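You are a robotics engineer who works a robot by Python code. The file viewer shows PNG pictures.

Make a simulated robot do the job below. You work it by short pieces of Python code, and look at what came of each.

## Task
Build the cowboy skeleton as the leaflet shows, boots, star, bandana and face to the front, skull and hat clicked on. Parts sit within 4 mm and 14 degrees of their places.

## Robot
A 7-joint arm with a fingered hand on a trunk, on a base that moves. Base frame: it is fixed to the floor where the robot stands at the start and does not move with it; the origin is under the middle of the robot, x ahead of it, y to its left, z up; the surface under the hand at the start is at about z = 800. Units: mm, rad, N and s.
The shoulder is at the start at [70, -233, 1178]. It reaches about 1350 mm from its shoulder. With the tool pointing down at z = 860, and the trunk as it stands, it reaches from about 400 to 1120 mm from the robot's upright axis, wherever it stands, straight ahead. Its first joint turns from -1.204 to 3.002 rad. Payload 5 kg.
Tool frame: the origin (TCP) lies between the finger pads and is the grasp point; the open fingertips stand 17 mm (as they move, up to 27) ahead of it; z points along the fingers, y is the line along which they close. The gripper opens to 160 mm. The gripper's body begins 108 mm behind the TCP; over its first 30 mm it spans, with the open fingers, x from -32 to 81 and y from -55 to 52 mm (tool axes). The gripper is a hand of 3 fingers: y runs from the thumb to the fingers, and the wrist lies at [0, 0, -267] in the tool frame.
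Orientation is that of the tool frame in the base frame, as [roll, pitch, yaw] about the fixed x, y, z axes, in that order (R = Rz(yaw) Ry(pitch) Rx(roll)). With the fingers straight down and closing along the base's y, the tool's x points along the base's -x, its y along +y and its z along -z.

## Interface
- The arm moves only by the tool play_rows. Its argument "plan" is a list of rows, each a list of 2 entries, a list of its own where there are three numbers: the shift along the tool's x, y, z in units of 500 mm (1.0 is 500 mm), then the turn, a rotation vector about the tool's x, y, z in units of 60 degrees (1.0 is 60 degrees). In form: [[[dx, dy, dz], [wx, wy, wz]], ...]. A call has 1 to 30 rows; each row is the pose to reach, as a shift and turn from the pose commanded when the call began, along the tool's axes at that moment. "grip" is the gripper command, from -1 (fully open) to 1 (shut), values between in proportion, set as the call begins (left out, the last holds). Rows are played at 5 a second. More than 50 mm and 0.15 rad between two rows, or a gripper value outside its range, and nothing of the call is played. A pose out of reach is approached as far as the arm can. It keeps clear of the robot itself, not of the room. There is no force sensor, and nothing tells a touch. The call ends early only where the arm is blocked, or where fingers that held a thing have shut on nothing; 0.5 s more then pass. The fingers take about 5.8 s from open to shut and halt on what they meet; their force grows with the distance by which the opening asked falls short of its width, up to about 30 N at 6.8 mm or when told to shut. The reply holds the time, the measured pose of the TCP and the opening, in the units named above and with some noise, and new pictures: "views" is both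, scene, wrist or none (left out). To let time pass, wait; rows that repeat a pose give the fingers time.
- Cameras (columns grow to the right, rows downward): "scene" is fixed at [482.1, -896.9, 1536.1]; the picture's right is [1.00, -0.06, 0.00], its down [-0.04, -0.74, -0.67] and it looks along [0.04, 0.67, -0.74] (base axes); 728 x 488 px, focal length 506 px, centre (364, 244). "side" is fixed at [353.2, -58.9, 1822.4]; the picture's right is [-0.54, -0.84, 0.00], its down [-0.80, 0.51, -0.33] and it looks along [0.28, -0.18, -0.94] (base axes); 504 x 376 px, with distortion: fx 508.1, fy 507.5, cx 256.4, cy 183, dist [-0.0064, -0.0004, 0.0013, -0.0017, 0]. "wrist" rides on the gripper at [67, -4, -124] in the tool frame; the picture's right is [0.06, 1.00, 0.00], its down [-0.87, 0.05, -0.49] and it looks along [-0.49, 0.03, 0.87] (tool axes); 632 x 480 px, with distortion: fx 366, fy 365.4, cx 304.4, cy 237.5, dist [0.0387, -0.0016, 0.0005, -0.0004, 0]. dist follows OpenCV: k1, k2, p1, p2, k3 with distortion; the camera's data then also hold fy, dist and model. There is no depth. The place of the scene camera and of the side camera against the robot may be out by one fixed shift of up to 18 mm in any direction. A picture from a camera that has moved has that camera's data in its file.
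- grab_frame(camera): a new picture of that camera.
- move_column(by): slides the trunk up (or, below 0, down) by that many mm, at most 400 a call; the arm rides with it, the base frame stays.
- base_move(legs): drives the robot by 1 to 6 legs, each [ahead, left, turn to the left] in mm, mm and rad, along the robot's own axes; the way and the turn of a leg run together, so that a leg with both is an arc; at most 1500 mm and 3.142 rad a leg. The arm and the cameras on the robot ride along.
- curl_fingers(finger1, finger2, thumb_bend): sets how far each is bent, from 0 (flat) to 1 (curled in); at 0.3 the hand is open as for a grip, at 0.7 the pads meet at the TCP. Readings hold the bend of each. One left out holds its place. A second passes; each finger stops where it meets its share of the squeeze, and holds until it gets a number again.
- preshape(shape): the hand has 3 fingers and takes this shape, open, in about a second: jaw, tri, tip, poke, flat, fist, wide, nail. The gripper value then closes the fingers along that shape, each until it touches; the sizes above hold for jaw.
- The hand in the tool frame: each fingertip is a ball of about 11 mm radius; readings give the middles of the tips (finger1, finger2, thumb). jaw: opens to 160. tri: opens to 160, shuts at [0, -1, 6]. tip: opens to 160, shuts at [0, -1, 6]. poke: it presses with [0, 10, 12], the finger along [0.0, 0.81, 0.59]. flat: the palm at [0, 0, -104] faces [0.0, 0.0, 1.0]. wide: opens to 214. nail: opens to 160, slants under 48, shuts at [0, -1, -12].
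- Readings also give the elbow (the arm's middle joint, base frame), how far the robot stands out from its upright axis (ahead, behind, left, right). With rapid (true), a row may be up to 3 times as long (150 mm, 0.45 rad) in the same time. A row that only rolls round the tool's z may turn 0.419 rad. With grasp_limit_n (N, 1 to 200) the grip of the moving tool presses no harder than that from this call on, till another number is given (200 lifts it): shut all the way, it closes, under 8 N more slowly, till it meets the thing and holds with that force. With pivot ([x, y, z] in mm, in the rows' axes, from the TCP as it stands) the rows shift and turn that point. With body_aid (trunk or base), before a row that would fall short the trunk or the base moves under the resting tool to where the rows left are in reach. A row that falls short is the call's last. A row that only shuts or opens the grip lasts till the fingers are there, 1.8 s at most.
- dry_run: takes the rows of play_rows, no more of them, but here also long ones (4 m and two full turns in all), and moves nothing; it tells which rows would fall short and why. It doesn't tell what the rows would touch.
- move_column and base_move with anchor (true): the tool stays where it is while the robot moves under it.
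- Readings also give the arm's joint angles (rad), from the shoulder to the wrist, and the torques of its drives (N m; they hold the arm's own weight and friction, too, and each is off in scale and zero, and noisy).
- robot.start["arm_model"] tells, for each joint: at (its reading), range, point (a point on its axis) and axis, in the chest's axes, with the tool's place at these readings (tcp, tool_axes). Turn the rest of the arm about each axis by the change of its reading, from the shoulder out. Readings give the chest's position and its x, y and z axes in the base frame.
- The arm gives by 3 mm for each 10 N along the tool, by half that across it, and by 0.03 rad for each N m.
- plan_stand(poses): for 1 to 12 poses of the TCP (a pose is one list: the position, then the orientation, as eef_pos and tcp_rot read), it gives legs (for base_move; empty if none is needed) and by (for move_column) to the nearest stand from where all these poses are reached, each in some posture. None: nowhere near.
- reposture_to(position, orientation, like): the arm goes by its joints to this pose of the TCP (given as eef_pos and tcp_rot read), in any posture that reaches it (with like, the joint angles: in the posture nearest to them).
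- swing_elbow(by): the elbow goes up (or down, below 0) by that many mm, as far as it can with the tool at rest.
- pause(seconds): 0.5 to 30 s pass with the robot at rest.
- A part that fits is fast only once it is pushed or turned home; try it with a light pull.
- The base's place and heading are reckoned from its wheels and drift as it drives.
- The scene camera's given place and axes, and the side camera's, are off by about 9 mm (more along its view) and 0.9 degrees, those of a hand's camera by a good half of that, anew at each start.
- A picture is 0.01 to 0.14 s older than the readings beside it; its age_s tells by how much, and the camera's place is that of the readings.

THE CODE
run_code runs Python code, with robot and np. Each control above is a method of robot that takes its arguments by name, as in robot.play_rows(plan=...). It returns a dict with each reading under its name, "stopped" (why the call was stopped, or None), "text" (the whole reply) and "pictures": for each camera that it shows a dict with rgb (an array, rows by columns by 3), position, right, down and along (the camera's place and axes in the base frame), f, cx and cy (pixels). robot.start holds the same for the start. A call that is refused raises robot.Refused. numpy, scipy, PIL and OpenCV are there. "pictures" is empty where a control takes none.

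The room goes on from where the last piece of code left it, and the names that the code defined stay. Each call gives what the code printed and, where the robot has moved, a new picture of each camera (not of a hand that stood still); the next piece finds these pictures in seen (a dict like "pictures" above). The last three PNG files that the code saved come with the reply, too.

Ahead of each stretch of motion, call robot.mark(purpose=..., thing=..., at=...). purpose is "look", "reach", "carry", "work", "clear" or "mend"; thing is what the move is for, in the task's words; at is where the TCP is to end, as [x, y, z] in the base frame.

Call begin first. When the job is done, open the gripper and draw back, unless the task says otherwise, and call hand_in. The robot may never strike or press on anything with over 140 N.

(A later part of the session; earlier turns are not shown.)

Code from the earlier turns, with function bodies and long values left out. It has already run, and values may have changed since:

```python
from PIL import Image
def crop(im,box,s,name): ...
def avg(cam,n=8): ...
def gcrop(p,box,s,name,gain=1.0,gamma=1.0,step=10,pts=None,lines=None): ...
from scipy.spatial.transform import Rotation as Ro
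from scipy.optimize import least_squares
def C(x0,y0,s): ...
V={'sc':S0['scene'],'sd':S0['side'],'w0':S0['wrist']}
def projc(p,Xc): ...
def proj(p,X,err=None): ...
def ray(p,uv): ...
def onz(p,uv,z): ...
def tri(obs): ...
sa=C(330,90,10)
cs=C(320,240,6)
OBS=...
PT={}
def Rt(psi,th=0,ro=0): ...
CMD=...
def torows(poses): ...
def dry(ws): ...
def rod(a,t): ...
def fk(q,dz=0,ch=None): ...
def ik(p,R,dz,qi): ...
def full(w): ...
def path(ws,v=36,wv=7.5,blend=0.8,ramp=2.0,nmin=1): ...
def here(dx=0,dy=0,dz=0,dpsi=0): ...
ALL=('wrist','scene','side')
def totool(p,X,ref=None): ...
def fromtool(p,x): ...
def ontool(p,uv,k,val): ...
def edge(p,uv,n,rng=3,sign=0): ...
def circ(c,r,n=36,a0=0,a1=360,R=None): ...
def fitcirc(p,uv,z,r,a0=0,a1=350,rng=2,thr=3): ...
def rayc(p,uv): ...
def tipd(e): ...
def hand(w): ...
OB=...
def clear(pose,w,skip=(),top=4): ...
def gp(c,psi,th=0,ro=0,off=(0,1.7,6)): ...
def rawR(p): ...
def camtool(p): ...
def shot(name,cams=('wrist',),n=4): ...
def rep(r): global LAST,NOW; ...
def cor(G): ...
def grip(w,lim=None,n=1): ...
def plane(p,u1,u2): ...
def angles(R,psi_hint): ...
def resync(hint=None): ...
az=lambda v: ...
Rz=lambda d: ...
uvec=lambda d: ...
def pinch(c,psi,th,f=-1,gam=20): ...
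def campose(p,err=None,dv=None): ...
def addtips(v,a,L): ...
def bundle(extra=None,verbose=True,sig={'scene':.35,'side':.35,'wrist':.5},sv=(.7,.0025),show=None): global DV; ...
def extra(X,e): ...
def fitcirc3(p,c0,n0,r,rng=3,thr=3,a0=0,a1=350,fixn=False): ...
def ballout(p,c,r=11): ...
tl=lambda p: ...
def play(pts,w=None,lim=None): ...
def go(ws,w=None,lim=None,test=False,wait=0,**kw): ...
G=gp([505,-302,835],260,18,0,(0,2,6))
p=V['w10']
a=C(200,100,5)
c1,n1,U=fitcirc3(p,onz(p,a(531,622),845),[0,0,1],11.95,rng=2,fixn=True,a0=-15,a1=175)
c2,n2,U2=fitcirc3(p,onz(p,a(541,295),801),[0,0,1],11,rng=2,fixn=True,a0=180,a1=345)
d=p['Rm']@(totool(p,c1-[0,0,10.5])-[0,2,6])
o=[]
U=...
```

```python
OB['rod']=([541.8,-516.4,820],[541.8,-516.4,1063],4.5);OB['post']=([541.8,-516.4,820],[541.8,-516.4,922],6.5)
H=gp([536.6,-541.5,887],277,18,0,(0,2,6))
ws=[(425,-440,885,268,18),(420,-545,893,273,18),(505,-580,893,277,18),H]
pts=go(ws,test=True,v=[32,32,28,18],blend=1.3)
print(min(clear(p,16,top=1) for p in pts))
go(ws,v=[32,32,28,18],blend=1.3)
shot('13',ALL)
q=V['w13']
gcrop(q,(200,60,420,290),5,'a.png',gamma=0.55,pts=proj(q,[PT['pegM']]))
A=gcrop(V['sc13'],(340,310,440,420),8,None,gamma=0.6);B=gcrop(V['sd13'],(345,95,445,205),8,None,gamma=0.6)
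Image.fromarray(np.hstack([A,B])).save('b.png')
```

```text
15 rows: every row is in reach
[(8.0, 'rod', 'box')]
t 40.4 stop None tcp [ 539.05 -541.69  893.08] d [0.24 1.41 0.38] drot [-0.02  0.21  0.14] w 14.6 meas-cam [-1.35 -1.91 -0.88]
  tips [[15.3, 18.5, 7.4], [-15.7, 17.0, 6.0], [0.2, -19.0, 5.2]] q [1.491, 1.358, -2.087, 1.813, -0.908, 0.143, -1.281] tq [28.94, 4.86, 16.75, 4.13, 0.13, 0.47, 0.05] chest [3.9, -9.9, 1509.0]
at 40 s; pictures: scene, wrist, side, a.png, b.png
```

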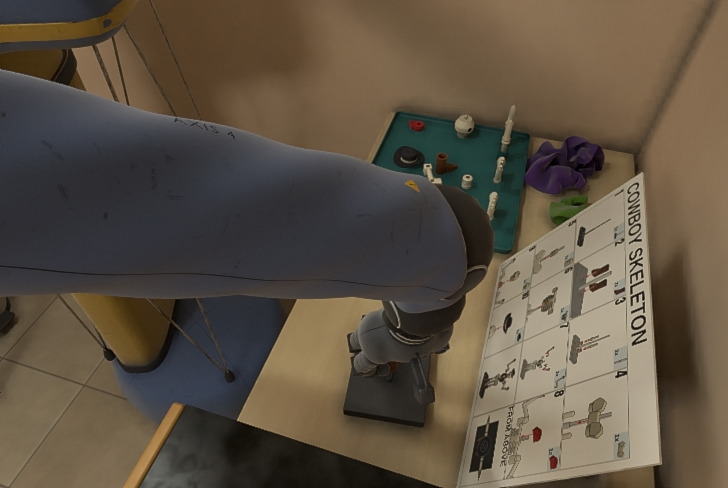

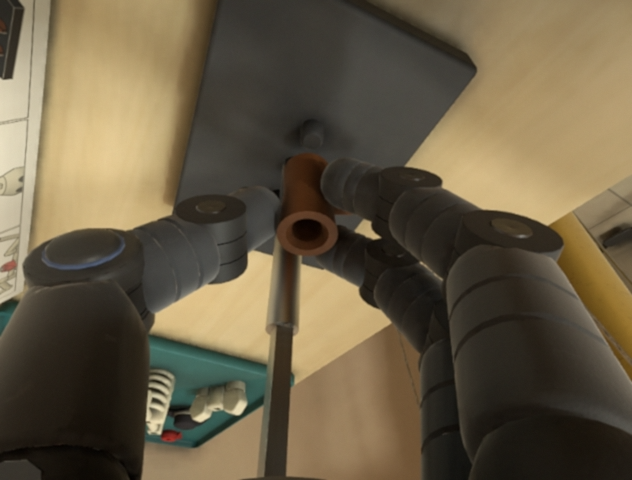

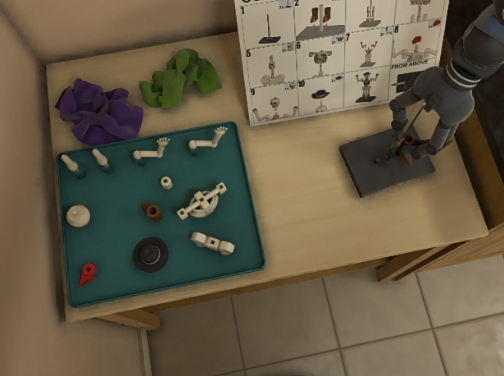

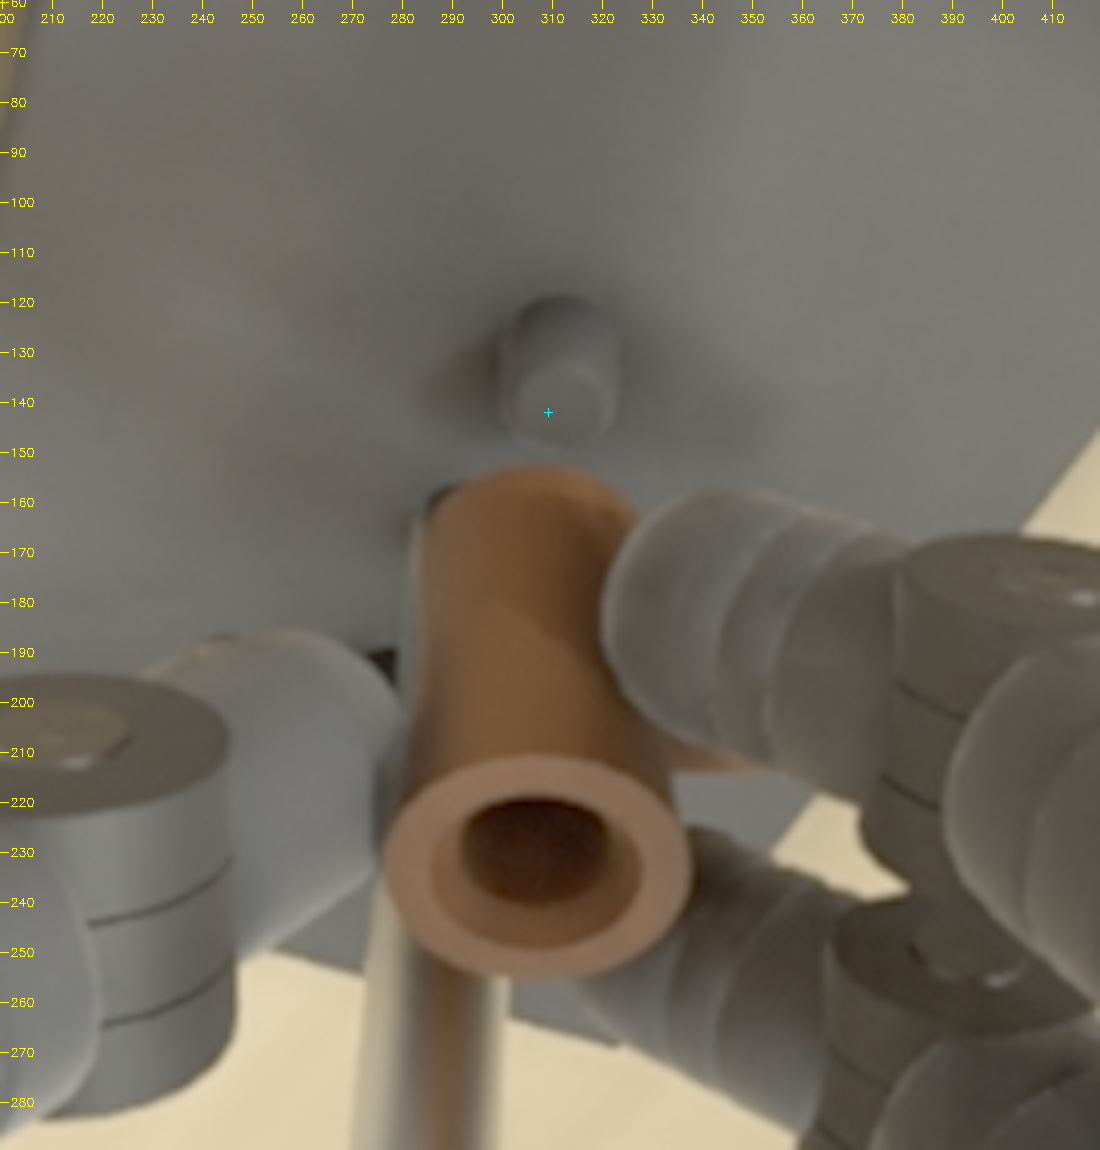

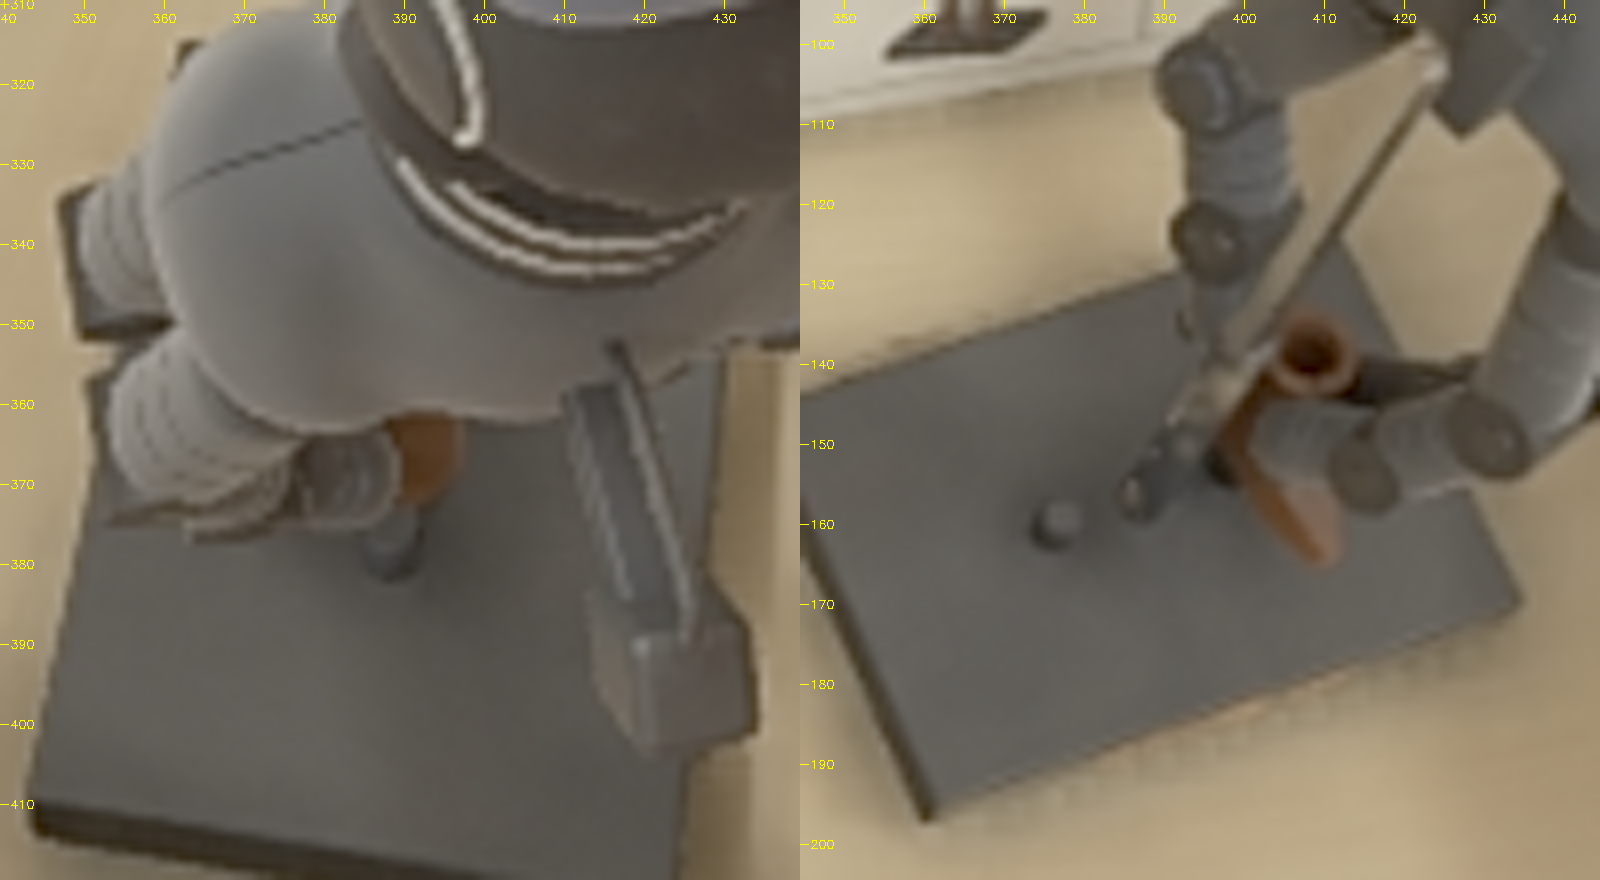

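```python
def fitline(p,u1,u2,rng=3,n=15,sign=0):
    u1=np.array(u1,float);u2=np.array(u2,float);t=(u2-u1)/np.linalg.norm(u2-u1);nn=np.array([t[1],-t[0]])
    Q=np.array([edge(p,u1+(u2-u1)*s,nn,rng,sign)[0] for s in np.linspace(0,1,n)])
    s=least_squares(lambda x:(Q-u1)@nn-x[0]-x[1]*((Q-u1)@t),[0,0],loss='cauchy',f_scale=.3)
    return u1+s.x[0]*nn,t+s.x[1]*nn
def cross2(l1,l2):
    s=np.linalg.solve(np.c_[l1[1],-l2[1]],l2[0]-l1[0]);return tuple(l1[0]+s[0]*l1[1])
A=gcrop(q,(420,30,500,110),8,None,gamma=0.5);B=gcrop(q,(245,290,325,370),8,None,gamma=0.7);D=gcrop(q,(270,100,350,180),8,None,gain=3,gamma=1.5)
Image.fromarray(np.hstack([A,B,D])).save('a.png')
a=C(200,60,5)
ct,nt,U=fitcirc3(q,onz(q,a(538,868),899),[0,0,1],11.95,rng=2);print(totool(q,ct))
cb,nb,U2=fitcirc3(q,onz(q,a(537,562),856),nt,11,rng=2,fixn=True,a0=225,a1=375)
for h in(42,43,44,45):print(h,onz(q,proj(q,cb),ct[2]-h))
gcrop(q,(200,60,420,290),5,'b.png',gamma=0.55,lines=[U,U2])
gcrop(V['w12'],(170,0,240,40),12,'c.png',gamma=0.55)
```

```text
circle3 [ 537.15 -542.42  900.21] tilt [-0.47 -4.37] n 48 res 0.11
[-1.74  2.   -6.92]
circle3 [ 537.22 -538.62  856.96] tilt [-0.47 -4.37] n 48 res 0.15
42 [ 537.38 -539.57  858.21]
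43 [ 537.25 -538.81  857.21]
44 [ 537.12 -538.05  856.21]
45 [ 536.99 -537.29  855.21]
at 40 s; pictures: a.png, b.png, c.png
```

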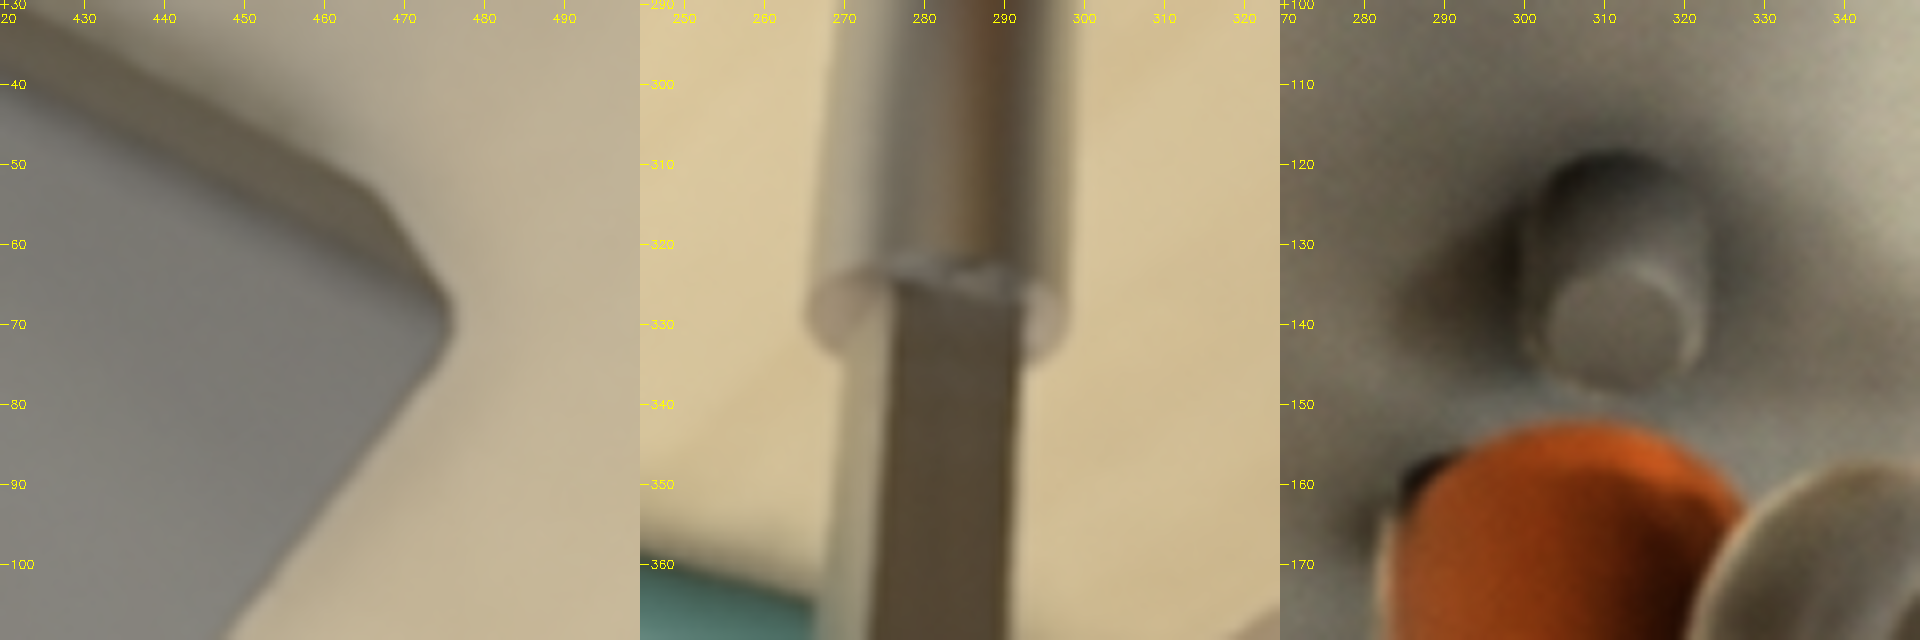

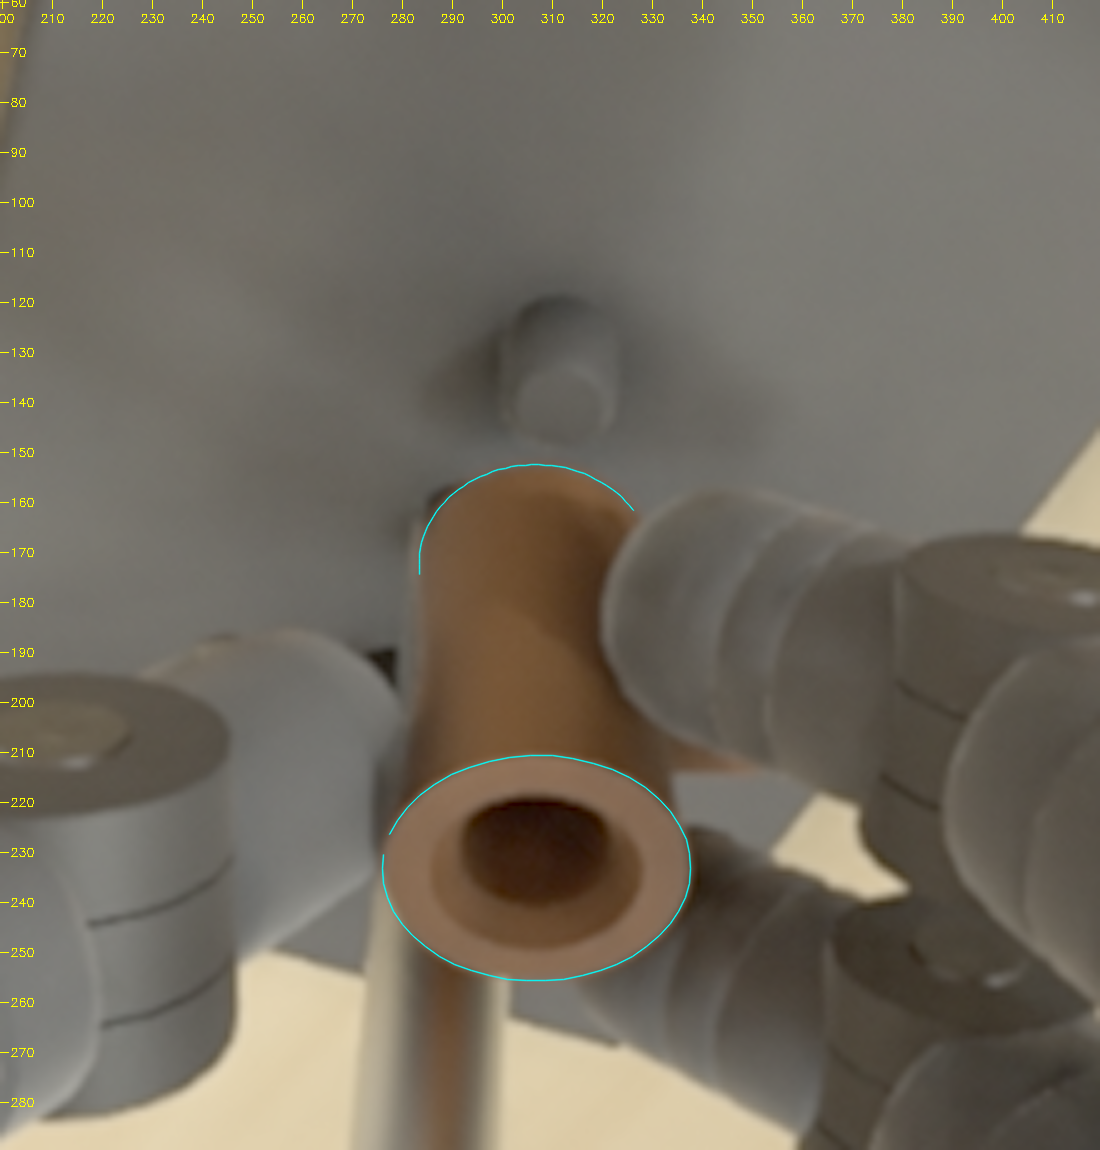

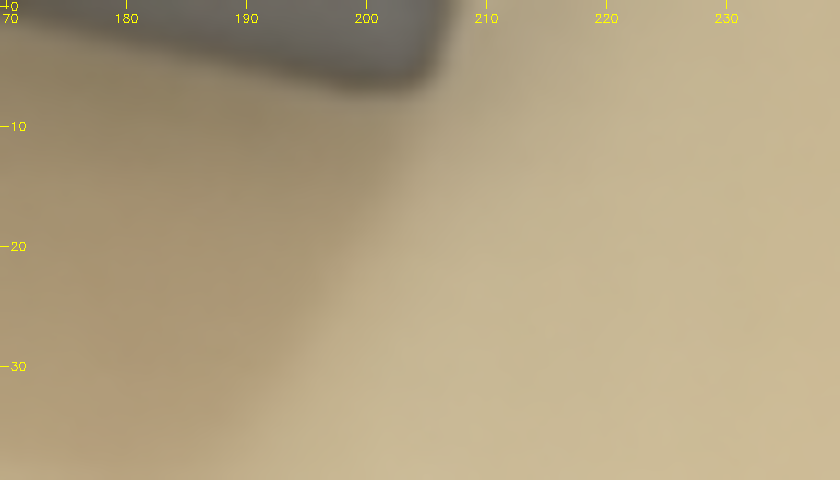

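```python
OBS['pegM']['w13']=C(270,100,8)(1615-1280,334)
OBS['collar']={'w13':C(245,290,8)(937-640,314),'sd':sa(705,490),'sc':cs(443,518)}
OBS['pl_mm']['w13']=C(420,30,8)(457,328);OBS['pl_mp']['w12']=C(170,0,12)(430,92)
OBS['pegP']={'sd':sa(479,693)}
OBS['b13']={'w13':tuple(proj(q,ct)),'sd13':C(345,95,8)(1312-800,350)}
bundle(extra,False,show=['pegM','collar','rodtop','pl_mm','pl_mp','pl_pp','b13','boot1','lheel'])
def inview(v,X):
    D=Ro.from_rotvec(DV[v][3:]).as_matrix();return V[v]['tcp']+D.T@(X-V[v]['tcp']-DV[v][:3])
ct,nt,U=fitcirc3(q,ct,[0,0,1],11.95,rng=3);cb,nb,U2=fitcirc3(q,cb,nt,11,rng=3,fixn=True,a0=225,a1=375)
print('peg',inview('w13',PT['pegM']),'b13',inview('w13',PT['b13']),'pegP',onz(V['sd'],OBS['pegP']['sd'],PT['pegM'][2]))
print('yaw',az(PT['pl_mp']-PT['pl_mm'])+90,az(PT['pl_mp']-PT['pl_pp']))
toe=onz(V['sd13'],C(345,95,8)(1324-800,562),cb[2]+3);print('toe',toe,az(toe-cb))
print('peg base near edge',onz(q,C(270,100,8)(1617-1280,150),PT['pl_mm'][2]))
```

```text
cost 33.2
scene [-0.46  7.09  1.66] [-0.27 -0.21  0.11] sd [2.52 2.7  2.26] [0.16 0.16 0.14]
side [10.63 -0.48  8.09] [-0.22 -0.11 -0.25] sd [4.09 4.58 1.68] [0.26 0.22 0.09]
wrist [ 1.    2.94 -6.5 ] [-0.23 -0.26 -0.21] sd [0.44 0.52 0.85] [0.16 0.13 0.12]
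w13 [ 0.13  0.14 -0.06] [ 0.01 -0.01 -0.02] meas-cam [-1.35 -1.91 -0.88] cmd-cam [-0.24 -1.41 -0.38]
w6 [-0.57 -0.09 -0.1 ] [-0.   -0.01 -0.01] meas-cam [-1.08 -1.09  0.11] cmd-cam [-1.34 -0.93  1.36]
boot1 [693.41 -43.55 848.76] sd [0.57 0.56 0.94] {'w0': 0.4, 'sd': 0.2, 'sc': 0.1, 'w2': 0.1, 'w3': 0.2}
rodtop [ 541.66 -516.88 1066.53] sd [0.95 0.99 1.35] {'sd': 0.1, 'sc': 0.1}
pl_pp [ 617.53 -448.95  821.28] sd [0.72 0.85 1.07] {'sd': 0.4, 'sc': 0.3}
pl_mp [ 502.28 -421.99  821.18] sd [0.57 0.73 1.06] {'sd': 0.3, 'sc': 0.2, 'w12': 0.0}
pl_mm [ 466.23 -584.84  821.27] sd [0.72 0.79 1.05] {'sd': 0.4, 'sc': 0.4, 'w13': 0.1}
pegM [ 535.9  -541.66  834.56] sd [0.62 0.88 1.27] {'sd': 0.4, 'sc': 0.1, 'w13': 0.3}
lheel [ 508.65 -297.29  812.8 ] sd [0.49 0.6  0.84] {'w5': 0.7, 'sc5': 0.3, 'sd5': 0.3, 'w6': 0.3}
collar [ 541.56 -514.78  926.39] sd [0.59 0.89 0.9 ] {'w13': 0.1, 'sd': 0.7, 'sc': 0.3}
b13 [ 537.25 -542.22  900.05] sd [0.61 0.9  0.99] {'w13': 0.0, 'sd13': 0.0}
circle3 [ 537.12 -542.31  900.06] tilt [-0.48 -4.34] n 48 res 0.11
circle3 [ 537.2  -538.53  856.81] tilt [-0.48 -4.34] n 48 res 0.15
peg [ 535.76 -541.8   834.62] b13 [ 537.12 -542.36  900.11] pegP [ 548.08 -492.3   834.56]
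yaw 167.51662054839824 166.83235174299148
toe [ 497.48 -529.5   859.81] 167.19635679432392
peg base near edge [ 536.6  -546.86  821.27]
at 40 s; pictures: none, as the robot has not moved
```

```python
def moveobj(frm,to,rv=(0,0,0),ref=None):
    Q=Ro.from_rotvec(np.radians(rv)).as_matrix();t=(ref if ref is not None else NOW[0])
    pn=np.array(to,float)+Q@(t-np.array(frm));return np.r_[CMD['p']+(pn-t),angles(Q@CMD['R'],CMD['a']+[rv[2],0,0])]
PEGM=np.array([535.8,-541.4,834.6])
go([moveobj(cb,PEGM+[0,0,2],(-2,0.3,0))],v=8,ramp=1.5)
shot('14',ALL);q=V['w14']
ct,nt,U=fitcirc3(q,fromtool(q,[-1.74,2,-6.92]),[0,0,1],11.95,rng=3);cb,nb,U2=fitcirc3(q,ct-43.4*nt,nt,11,rng=3,fixn=True,a0=225,a1=375)
gcrop(q,(250,100,370,270),7,'a.png',gain=2.2,gamma=1,lines=[U,U2,proj(q,circ(PEGM-[0,0,13.3],5.9,a0=180,a1=370))])
A=gcrop(V['sc14'],(360,340,420,400),14,None,gamma=0.6);B=gcrop(V['sd14'],(365,120,425,180),14,None,gamma=0.6)
Image.fromarray(np.hstack([A,B])).save('b.png')
```

```text
t 41.7 stop None tcp [ 538.8  -544.43  874.02] d [1.2  0.27 1.45] drot [ 0.04 -0.18  0.14] w 14.6 meas-cam [-1.6  -0.67 -1.02]
  tips [[15.3, 18.5, 7.4], [-15.7, 17.0, 6.0], [0.2, -19.0, 5.2]] q [1.463, 1.337, -2.093, 1.803, -0.885, 0.101, -1.274] tq [29.61, 6.05, 16.03, 3.87, 0.26, 0.4, 0.02] chest [4.1, -9.9, 1509.0]
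circle3 [ 536.94 -545.13  881.34] tilt [-0.79 -2.1 ] n 48 res 0.12
circle3 [ 537.69 -546.74  844.22] tilt [-0.79 -2.1 ] n 48 res 0.07
at 42 s; pictures: scene, wrist, side, a.png, b.png
```

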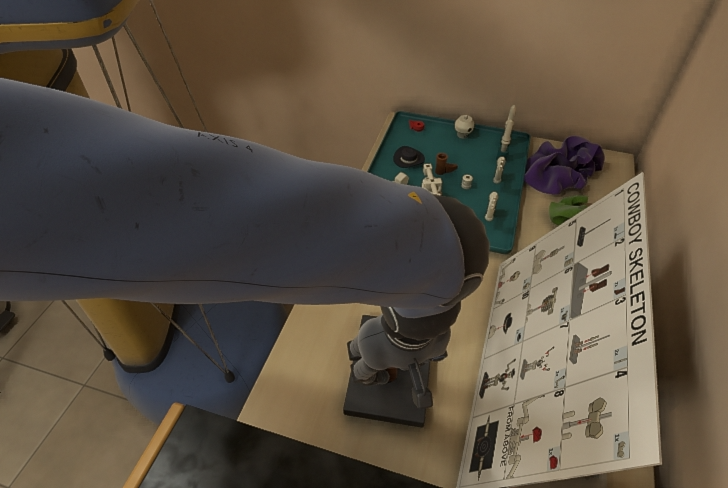

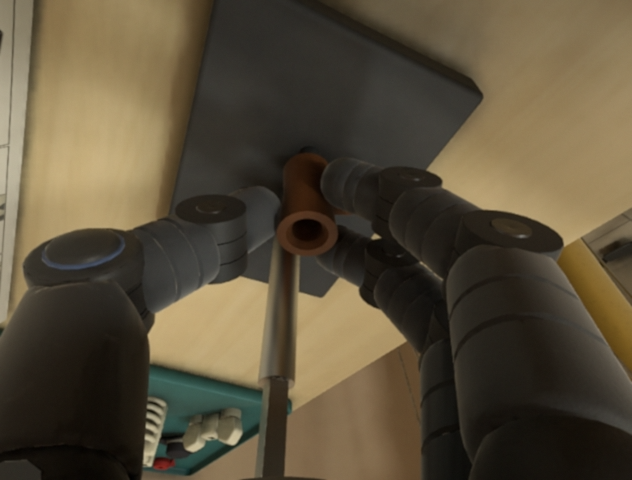

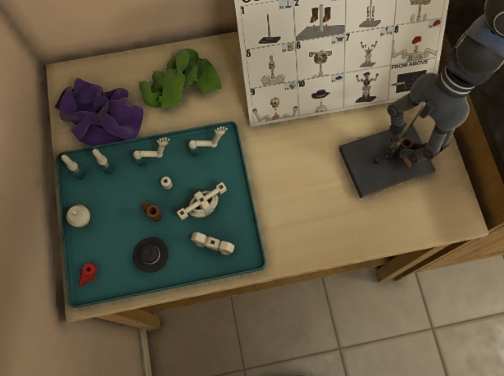

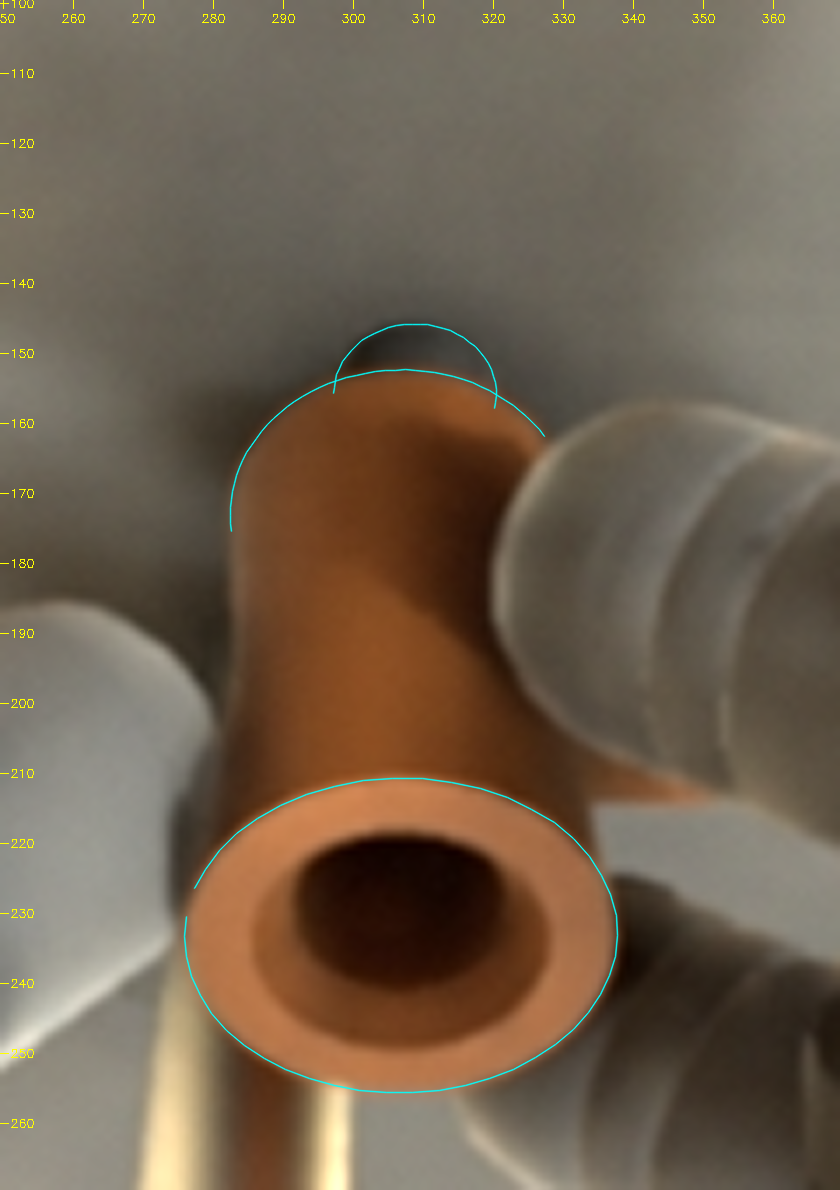

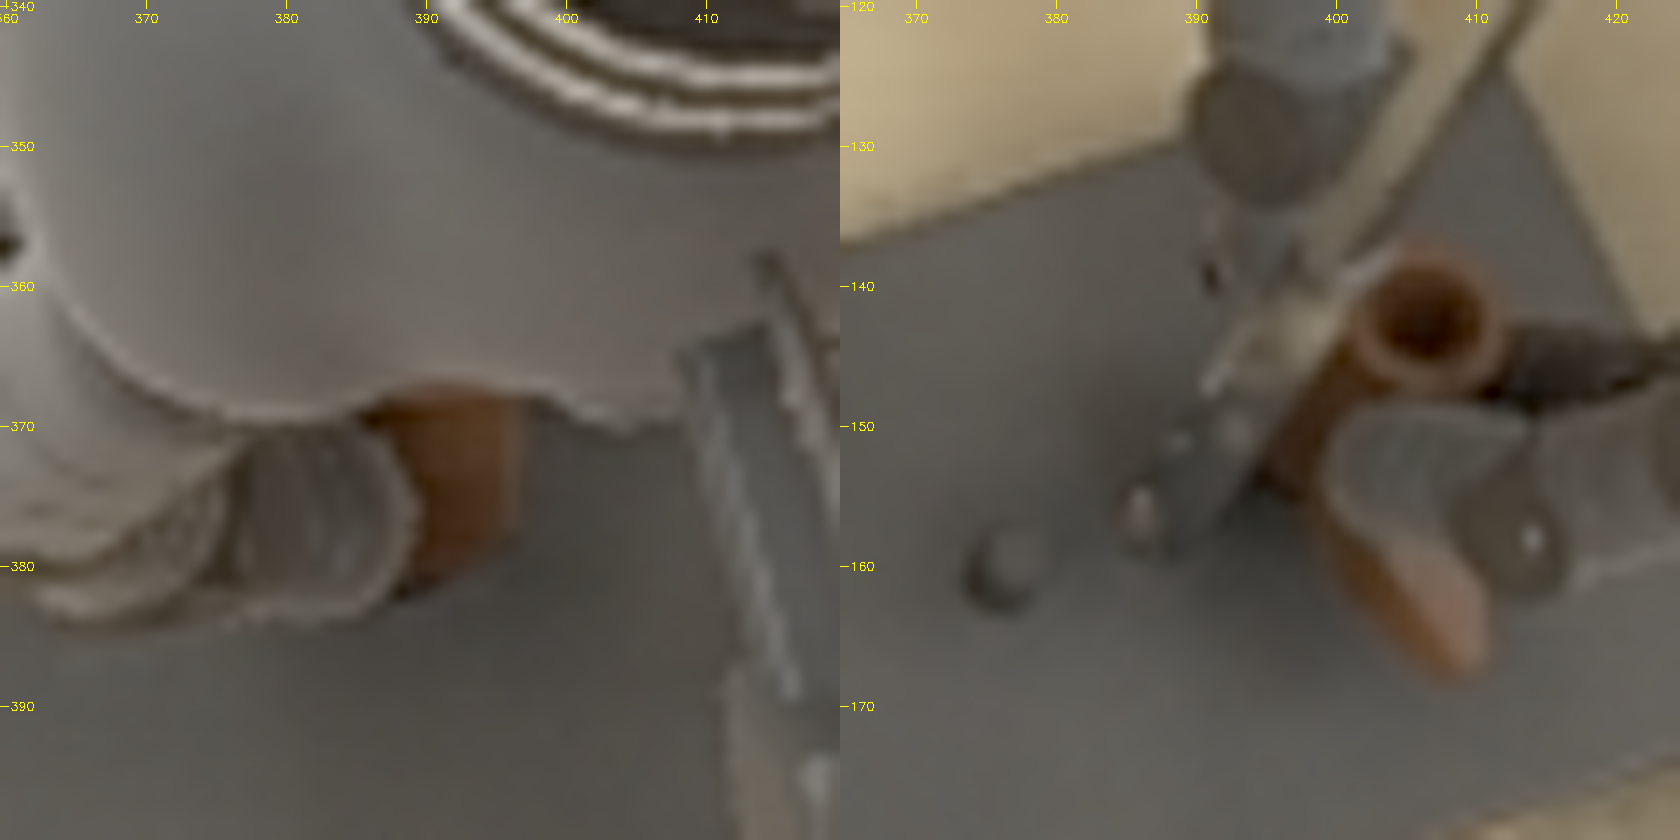

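```python
play([here(-.7,1.5,-1),here(-.7,1.5,-3),here(-.7,1.5,-6),here(-.7,1.7,-10),here(-.7,1.9,-13.5),here(-.7,2,-15.5)])
shot('15',ALL);q=V['w15']
ct,nt,U=fitcirc3(q,fromtool(q,[-1.74,2,-6.92]),[0,0,1],11.95,rng=3);print(totool(q,ct))
gcrop(q,(250,100,370,270),7,'a.png',gain=2.2,gamma=1,lines=[U,proj(q,circ(PEGM-[0,0,13.3],11,a0=180,a1=370))])
A=gcrop(V['sc15'],(360,340,420,400),14,None,gamma=0.6);B=gcrop(V['sd15'],(365,120,425,180),14,None,gamma=0.6)
Image.fromarray(np.hstack([A,B])).save('b.png')
```

```text
t 43.2 stop None tcp [ 538.01 -542.64  859.31] d [1.11 0.06 2.23] drot [ 0.   -0.35 -0.04] w 14.4 meas-cam [-1.81 -1.56 -1.71]
  tips [[14.9, 18.1, 5.7], [-15.7, 17.0, 6.0], [0.2, -19.0, 5.2]] q [1.473, 1.319, -2.14, 1.792, -0.846, 0.101, -1.271] tq [28.32, 5.22, 14.9, 4.62, 0.04, 0.6, -0.08] chest [2.8, -9.6, 1507.9]
circle3 [ 536.36 -542.82  866.82] tilt [0.05 0.6 ] n 48 res 0.08
[-2.1   1.69 -7.21]
at 43 s; pictures: scene, wrist, side, a.png, b.png
```

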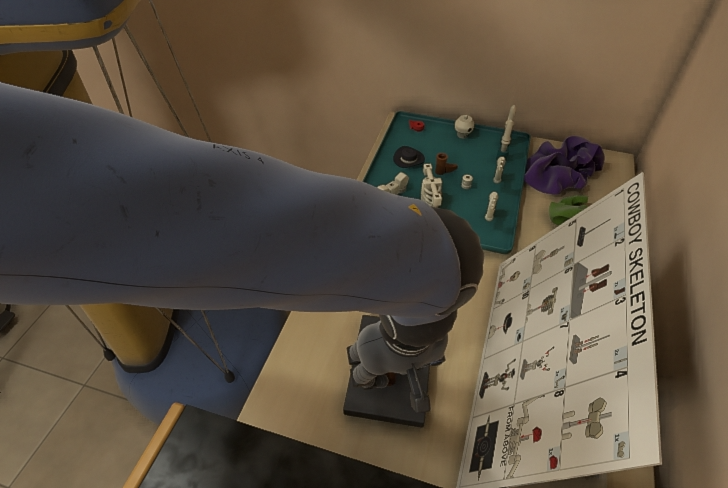

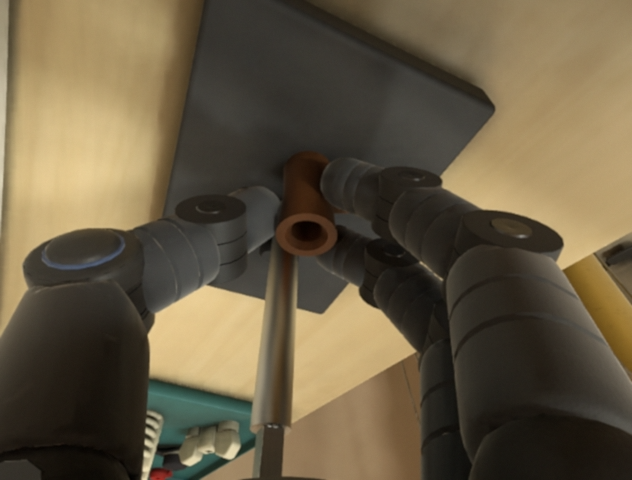

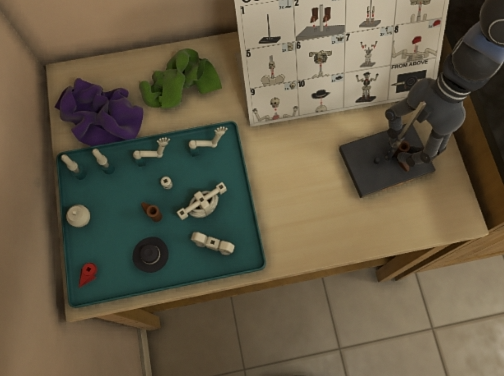

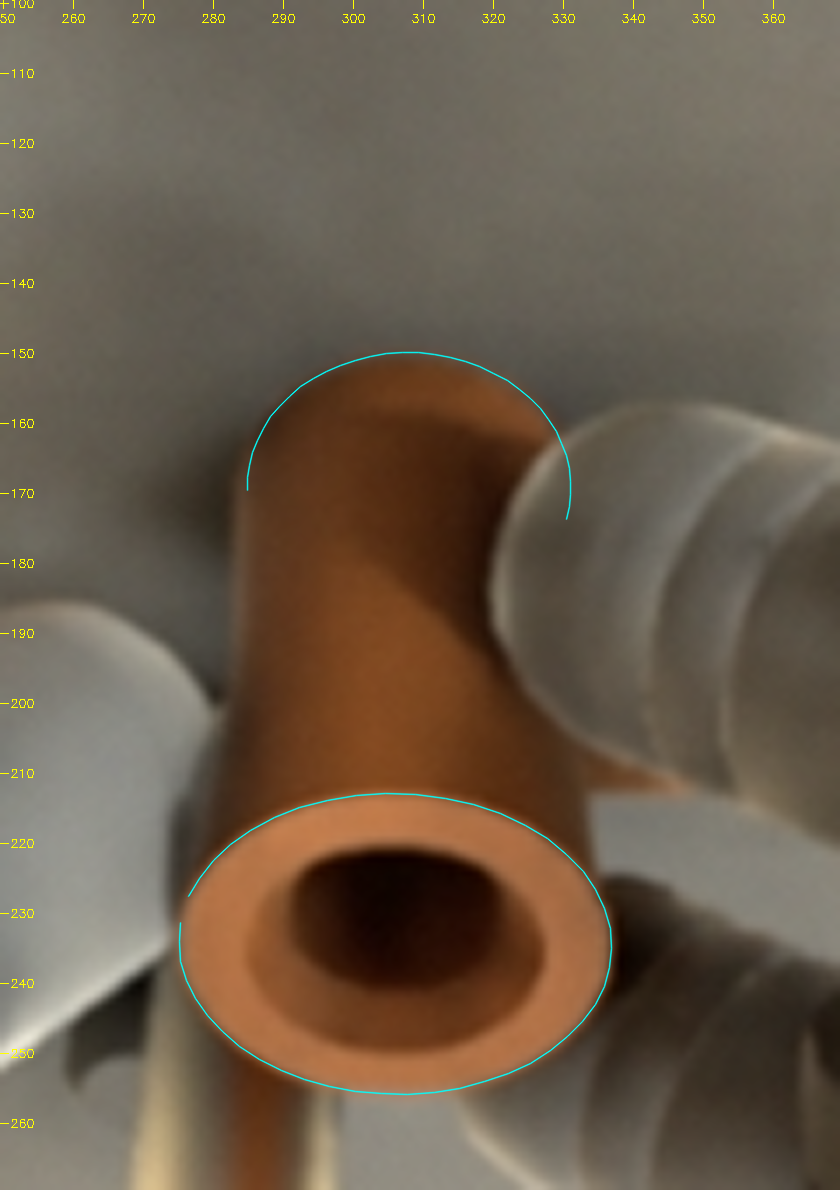

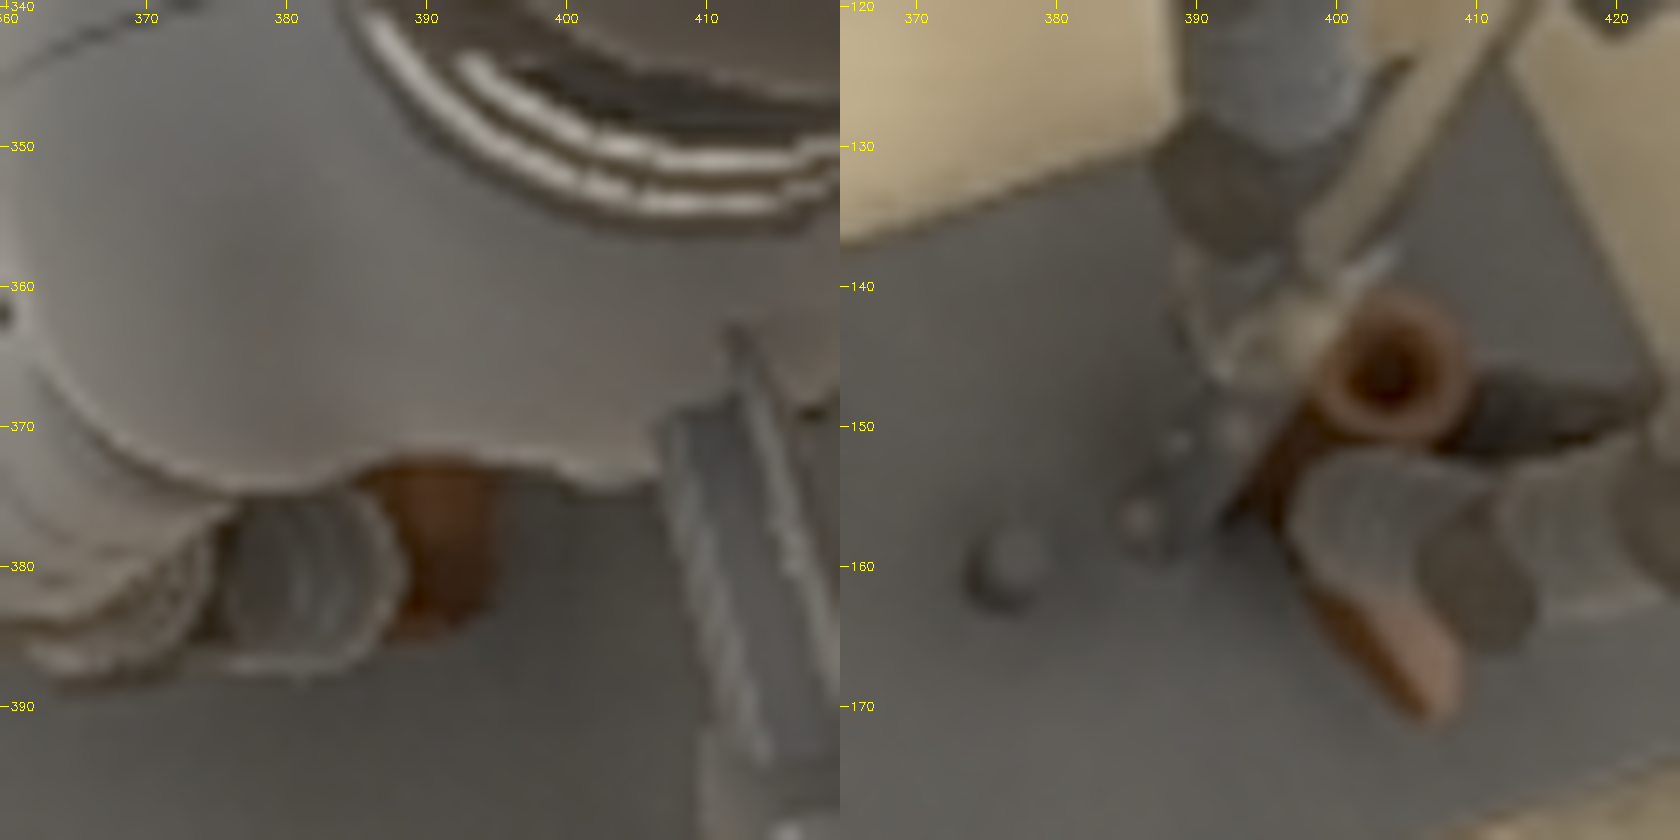

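```python
ROD=np.array([541.8,-516.9,0]);PEGP=np.array([547.6,-492.3,834.6])
OB['rib']=([660.5,-181.5,854],[655.2,-90.4,854],12)
B1=np.array([693.4,-43.55,837.3])
for psi,th in((305,20),(86,-30),(86,-33)):
    print(psi,th,clear(gp(B1,psi,th),28,('boot1',)),clear(gp(PEGP+[0,0,19],psi+151.4,th),20))
for w_ in (gp(B1,86,-32),gp(PEGP+[0,0,19],237,-29),gp(PEGP+[0,0,70],237,-29)):
    qi=np.array([1.5,.6,-2.1,1.8,-1,0,1.37-np.radians(w_[3]-180)]);q_,e=ik(w_[:3],Rt(*w_[3:]),330,qi);print(q_,e,fk(q_,330)[2][3])
ws=[here(0,-3,30),(520,-595,905,270,16),(420,-545,930,250,10),(440,-380,950,210,0),gp(B1+[0,0,90],86,-32),gp(B1,86,-32),gp(B1+[0,0,90],86,-32),gp(PEGP+[15,60,70],237,-29),gp(PEGP+[0,0,19],237,-29)]
r=dry(ws[:6]);r=dry(ws[3:4]+[(600,-250,950,180,-25)]+ws[-2:])
```

```text
305 20 [(-7.9, 'rib', 'f15m'), (6.8, 'rib2', 'f15m'), (36.3, 'pelvis', 'f-15d'), (58.6, 'armB', 'tm')] [(10.1, 'post', 'td'), (11.9, 'rod', 'box'), (229.5, 'rib', 'cam'), (237.1, 'pelvis', 'cam')]
86 -30 [(9.5, 'rib', 'tm'), (30.1, 'pelvis', 'tm'), (35.3, 'rib2', 'tm'), (51.4, 'armB', 'f-15m')] [(9.2, 'rod', 'cam'), (10.4, 'post', 'td'), (222.5, 'rib', 'box'), (247.0, 'rib2', 'box')]
86 -33 [(7.7, 'rib', 'tm'), (28.4, 'pelvis', 'tm'), (33.2, 'rib2', 'tm'), (51.3, 'armB', 'f-15m')] [(10.4, 'post', 'td'), (12.4, 'rod', 'td'), (214.1, 'rib', 'box'), (238.7, 'rib2', 'box')]
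[ 0.88  0.7  -1.32  1.69 -0.94 -0.16  2.35] 0.01654673334736715 [ 422.84 -568.92 1225.85]
[ 1.56  0.77 -2.36  1.78 -1.3  -0.16  0.04] 0.02903239644164529 [ 492.91 -602.91 1475.07]
[ 1.67  0.77 -2.41  1.86 -1.31 -0.11  0.07] 0.028421497009892834 [ 490.46 -606.86 1521.49]
would fall short: row 5, 6 (row 5: joint 3, 7 at its end (1 is at the shoulder); short by 43.0 mm and 0.436 rad; another posture of the arm reaches the last pose; with body_aid the robot looks for a place from which the rows are in reach)
fingertips at the last pose, as now bent (base frame): [[710.0, -32.0, 845.0], [707.0, -58.0, 829.0], [672.0, -43.0, 838.0]]
every row is in reach
fingertips at the last pose, as now bent (base frame): [[527.0, -495.0, 861.0], [542.0, -473.0, 847.0], [565.0, -503.0, 855.0]]
at 43 s; pictures: scene, wrist, side
```

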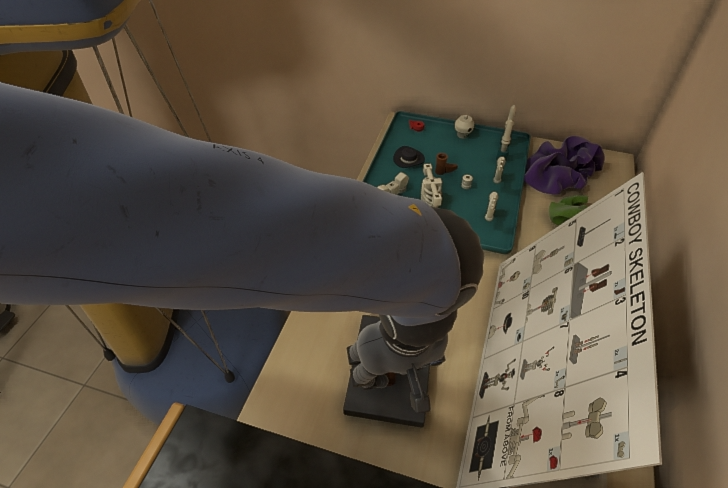

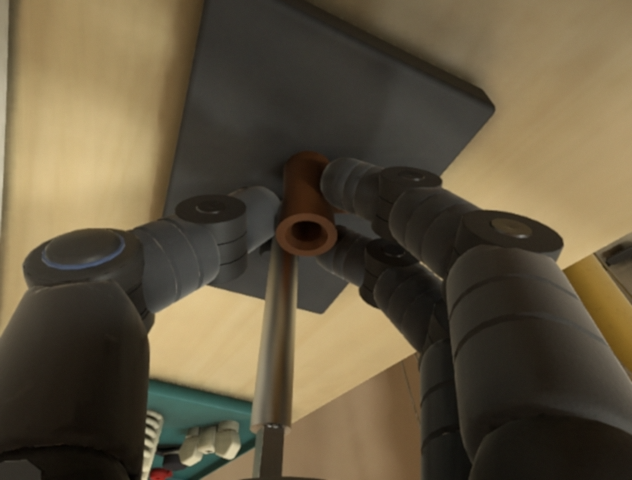

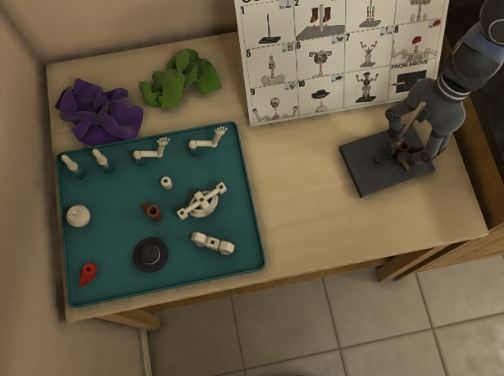

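```python
def torows(poses):
    o=[];prev=np.zeros(3)
    for p,R in poses:
        v=Ro.from_matrix(CMD['R'].T@R).as_rotvec();n=np.linalg.norm(v)
        if n>1.5:
            v2=v*(1-2*np.pi/n)
            if np.linalg.norm(v2-prev)<np.linalg.norm(v-prev):v=v2
        prev=v;o.append([list(CMD['R'].T@(np.array(p)-CMD['p'])/500),list(v/(np.pi/3))])
    return o
OB['bootM']=([535.8,-541.4,825],[535.8,-541.4,858],12)
OB['handA']=([757,-222,850],[752,-236,915],14);OB['handB']=([797,-115,850],[792,-129,915],14)
G=gp(B1,86,-31)
ws=[here(0,-2,30),(530,-590,915,275,16),(425,-555,935,255,12),(440,-390,955,205,3),(640,-130,965,110,-24),G+[0,0,75,0,0,0],G+[0,0,32,0,0,0]]
vv=[14,28,40,42,42,30,18]
pts=go(ws,test=True,v=vv,blend=1.1)
for p in pts: print(p.round(),clear(p,31,top=2))
```

```text
35 rows: every row is in reach
[ 537. -543.  861.  277.   16.   -1.] [(3.4, 'rod', 'box'), (4.8, 'bootM', 'td')]
[ 537. -544.  871.  277.   16.   -1.] [(4.3, 'rod', 'box'), (5.6, 'bootM', 'td')]
[ 536. -549.  885.  277.   16.   -1.] [(9.4, 'rod', 'box'), (11.3, 'bootM', 'td')]
[ 533. -565.  899.  276.   16.   -0.] [(23.7, 'bootM', 'td'), (25.5, 'rod', 'box')]
[ 523. -580.  912.  274.   16.   -0.] [(38.3, 'bootM', 'td'), (42.4, 'rod', 'box')]
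[ 495. -578.  921.  268.   15.   -0.] [(46.0, 'bootM', 'td'), (46.2, 'post', 'td')]
[ 460. -566.  928.  261.   13.   -0.] [(53.2, 'rod', 'tm'), (56.8, 'post', 'td')]
[ 434. -550.  934.  254.   12.    0.] [(58.7, 'rod', 'tm'), (70.8, 'post', 'td')]
[ 428. -528.  938.  247.   11.    0.] [(54.6, 'rod', 'tm'), (71.3, 'post', 'tm')]
[ 430. -504.  941.  240.    9.    0.] [(47.4, 'rod', 'tm'), (68.6, 'post', 'tm')]
[ 432. -480.  944.  232.    8.    0.] [(44.8, 'rod', 'tm'), (70.4, 'post', 'tm')]
[ 434. -456.  947.  225.    7.    0.] [(48.3, 'rod', 'tm'), (77.0, 'post', 'tm')]
[ 436. -432.  950.  218.    5.    0.] [(57.6, 'rod', 'tm'), (87.5, 'post', 'tm')]
[ 439. -408.  953.  210.    4.    0.] [(70.7, 'rod', 'tm'), (100.6, 'post', 'tm')]
[ 446. -385.  955.  203.    2.    0.] [(82.7, 'rod', 'tm'), (112.0, 'post', 'tm')]
[ 459. -365.  956.  196.    0.    0.] [(91.8, 'rod', 'tm'), (120.3, 'post', 'tm')]
[ 475. -345.  957.  189.   -2.    0.] [(102.7, 'rod', 'tm'), (129.7, 'post', 'tm')]
[ 490. -325.  957.  181.   -4.    0.] [(116.2, 'rod', 'tm'), (141.2, 'post', 'tm')]
[ 505. -306.  958.  174.   -6.    0.] [(131.9, 'rod', 'tm'), (154.9, 'post', 'tm')]
[ 520. -286.  959.  167.   -8.    0.] [(145.5, 'pelvis', 'f-15d'), (149.4, 'rod', 'tm')]
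[ 535. -267.  960.  160.  -10.    0.] [(132.9, 'pelvis', 'f15d'), (133.3, 'rib', 'f-15d')]
[ 550. -247.  961.  153.  -12.    0.] [(116.4, 'rib', 'f-15d'), (120.4, 'pelvis', 'f15d')]
[ 565. -227.  961.  146.  -14.    0.] [(101.5, 'rib', 'f-15d'), (108.0, 'rib2', 'f-15d')]
[ 580. -208.  962.  138.  -16.    0.] [(89.9, 'rib', 'f-15d'), (93.5, 'rib2', 'f-15d')]
[ 595. -188.  963.  131.  -18.    0.] [(81.9, 'rib2', 'f-15d'), (82.4, 'rib', 'f-15d')]
[ 611. -168.  964.  124.  -20.    0.] [(73.8, 'rib2', 'f-15d'), (78.0, 'rib', 'f-15d')]
[ 626. -149.  964.  117.  -22.    0.] [(69.4, 'rib2', 'f-15d'), (75.9, 'rib', 'f-15d')]
[ 640. -128.  961.  110.  -24.    0.] [(66.1, 'rib2', 'f-15d'), (73.0, 'rib', 'f-15d')]
[ 655. -106.  951.  103.  -26.    0.] [(61.1, 'rib2', 'f-15d'), (65.9, 'rib', 'f-15d')]
[669. -83. 938.  97. -28.   0.] [(57.4, 'rib', 'td'), (59.5, 'handB', 'f-15m')]
[682. -62. 925.  90. -30.   0.] [(49.1, 'handB', 'f-15m'), (49.9, 'rib', 'td')]
[690. -49. 910.  87. -31.   0.] [(37.3, 'boot1', 'f-15d'), (40.7, 'handB', 'f-15m')]
[691. -47. 892.  86. -31.   0.] [(22.2, 'boot1', 'f-15d'), (34.4, 'handB', 'f-15m')]
[691. -47. 879.  86. -31.   0.] [(12.2, 'boot1', 'f-15d'), (28.0, 'rib', 'td')]
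[691. -47. 874.  86. -31.   0.] [(9.4, 'boot1', 'f-15d'), (25.2, 'rib', 'td')]
at 43 s; pictures: scene, wrist, side
```

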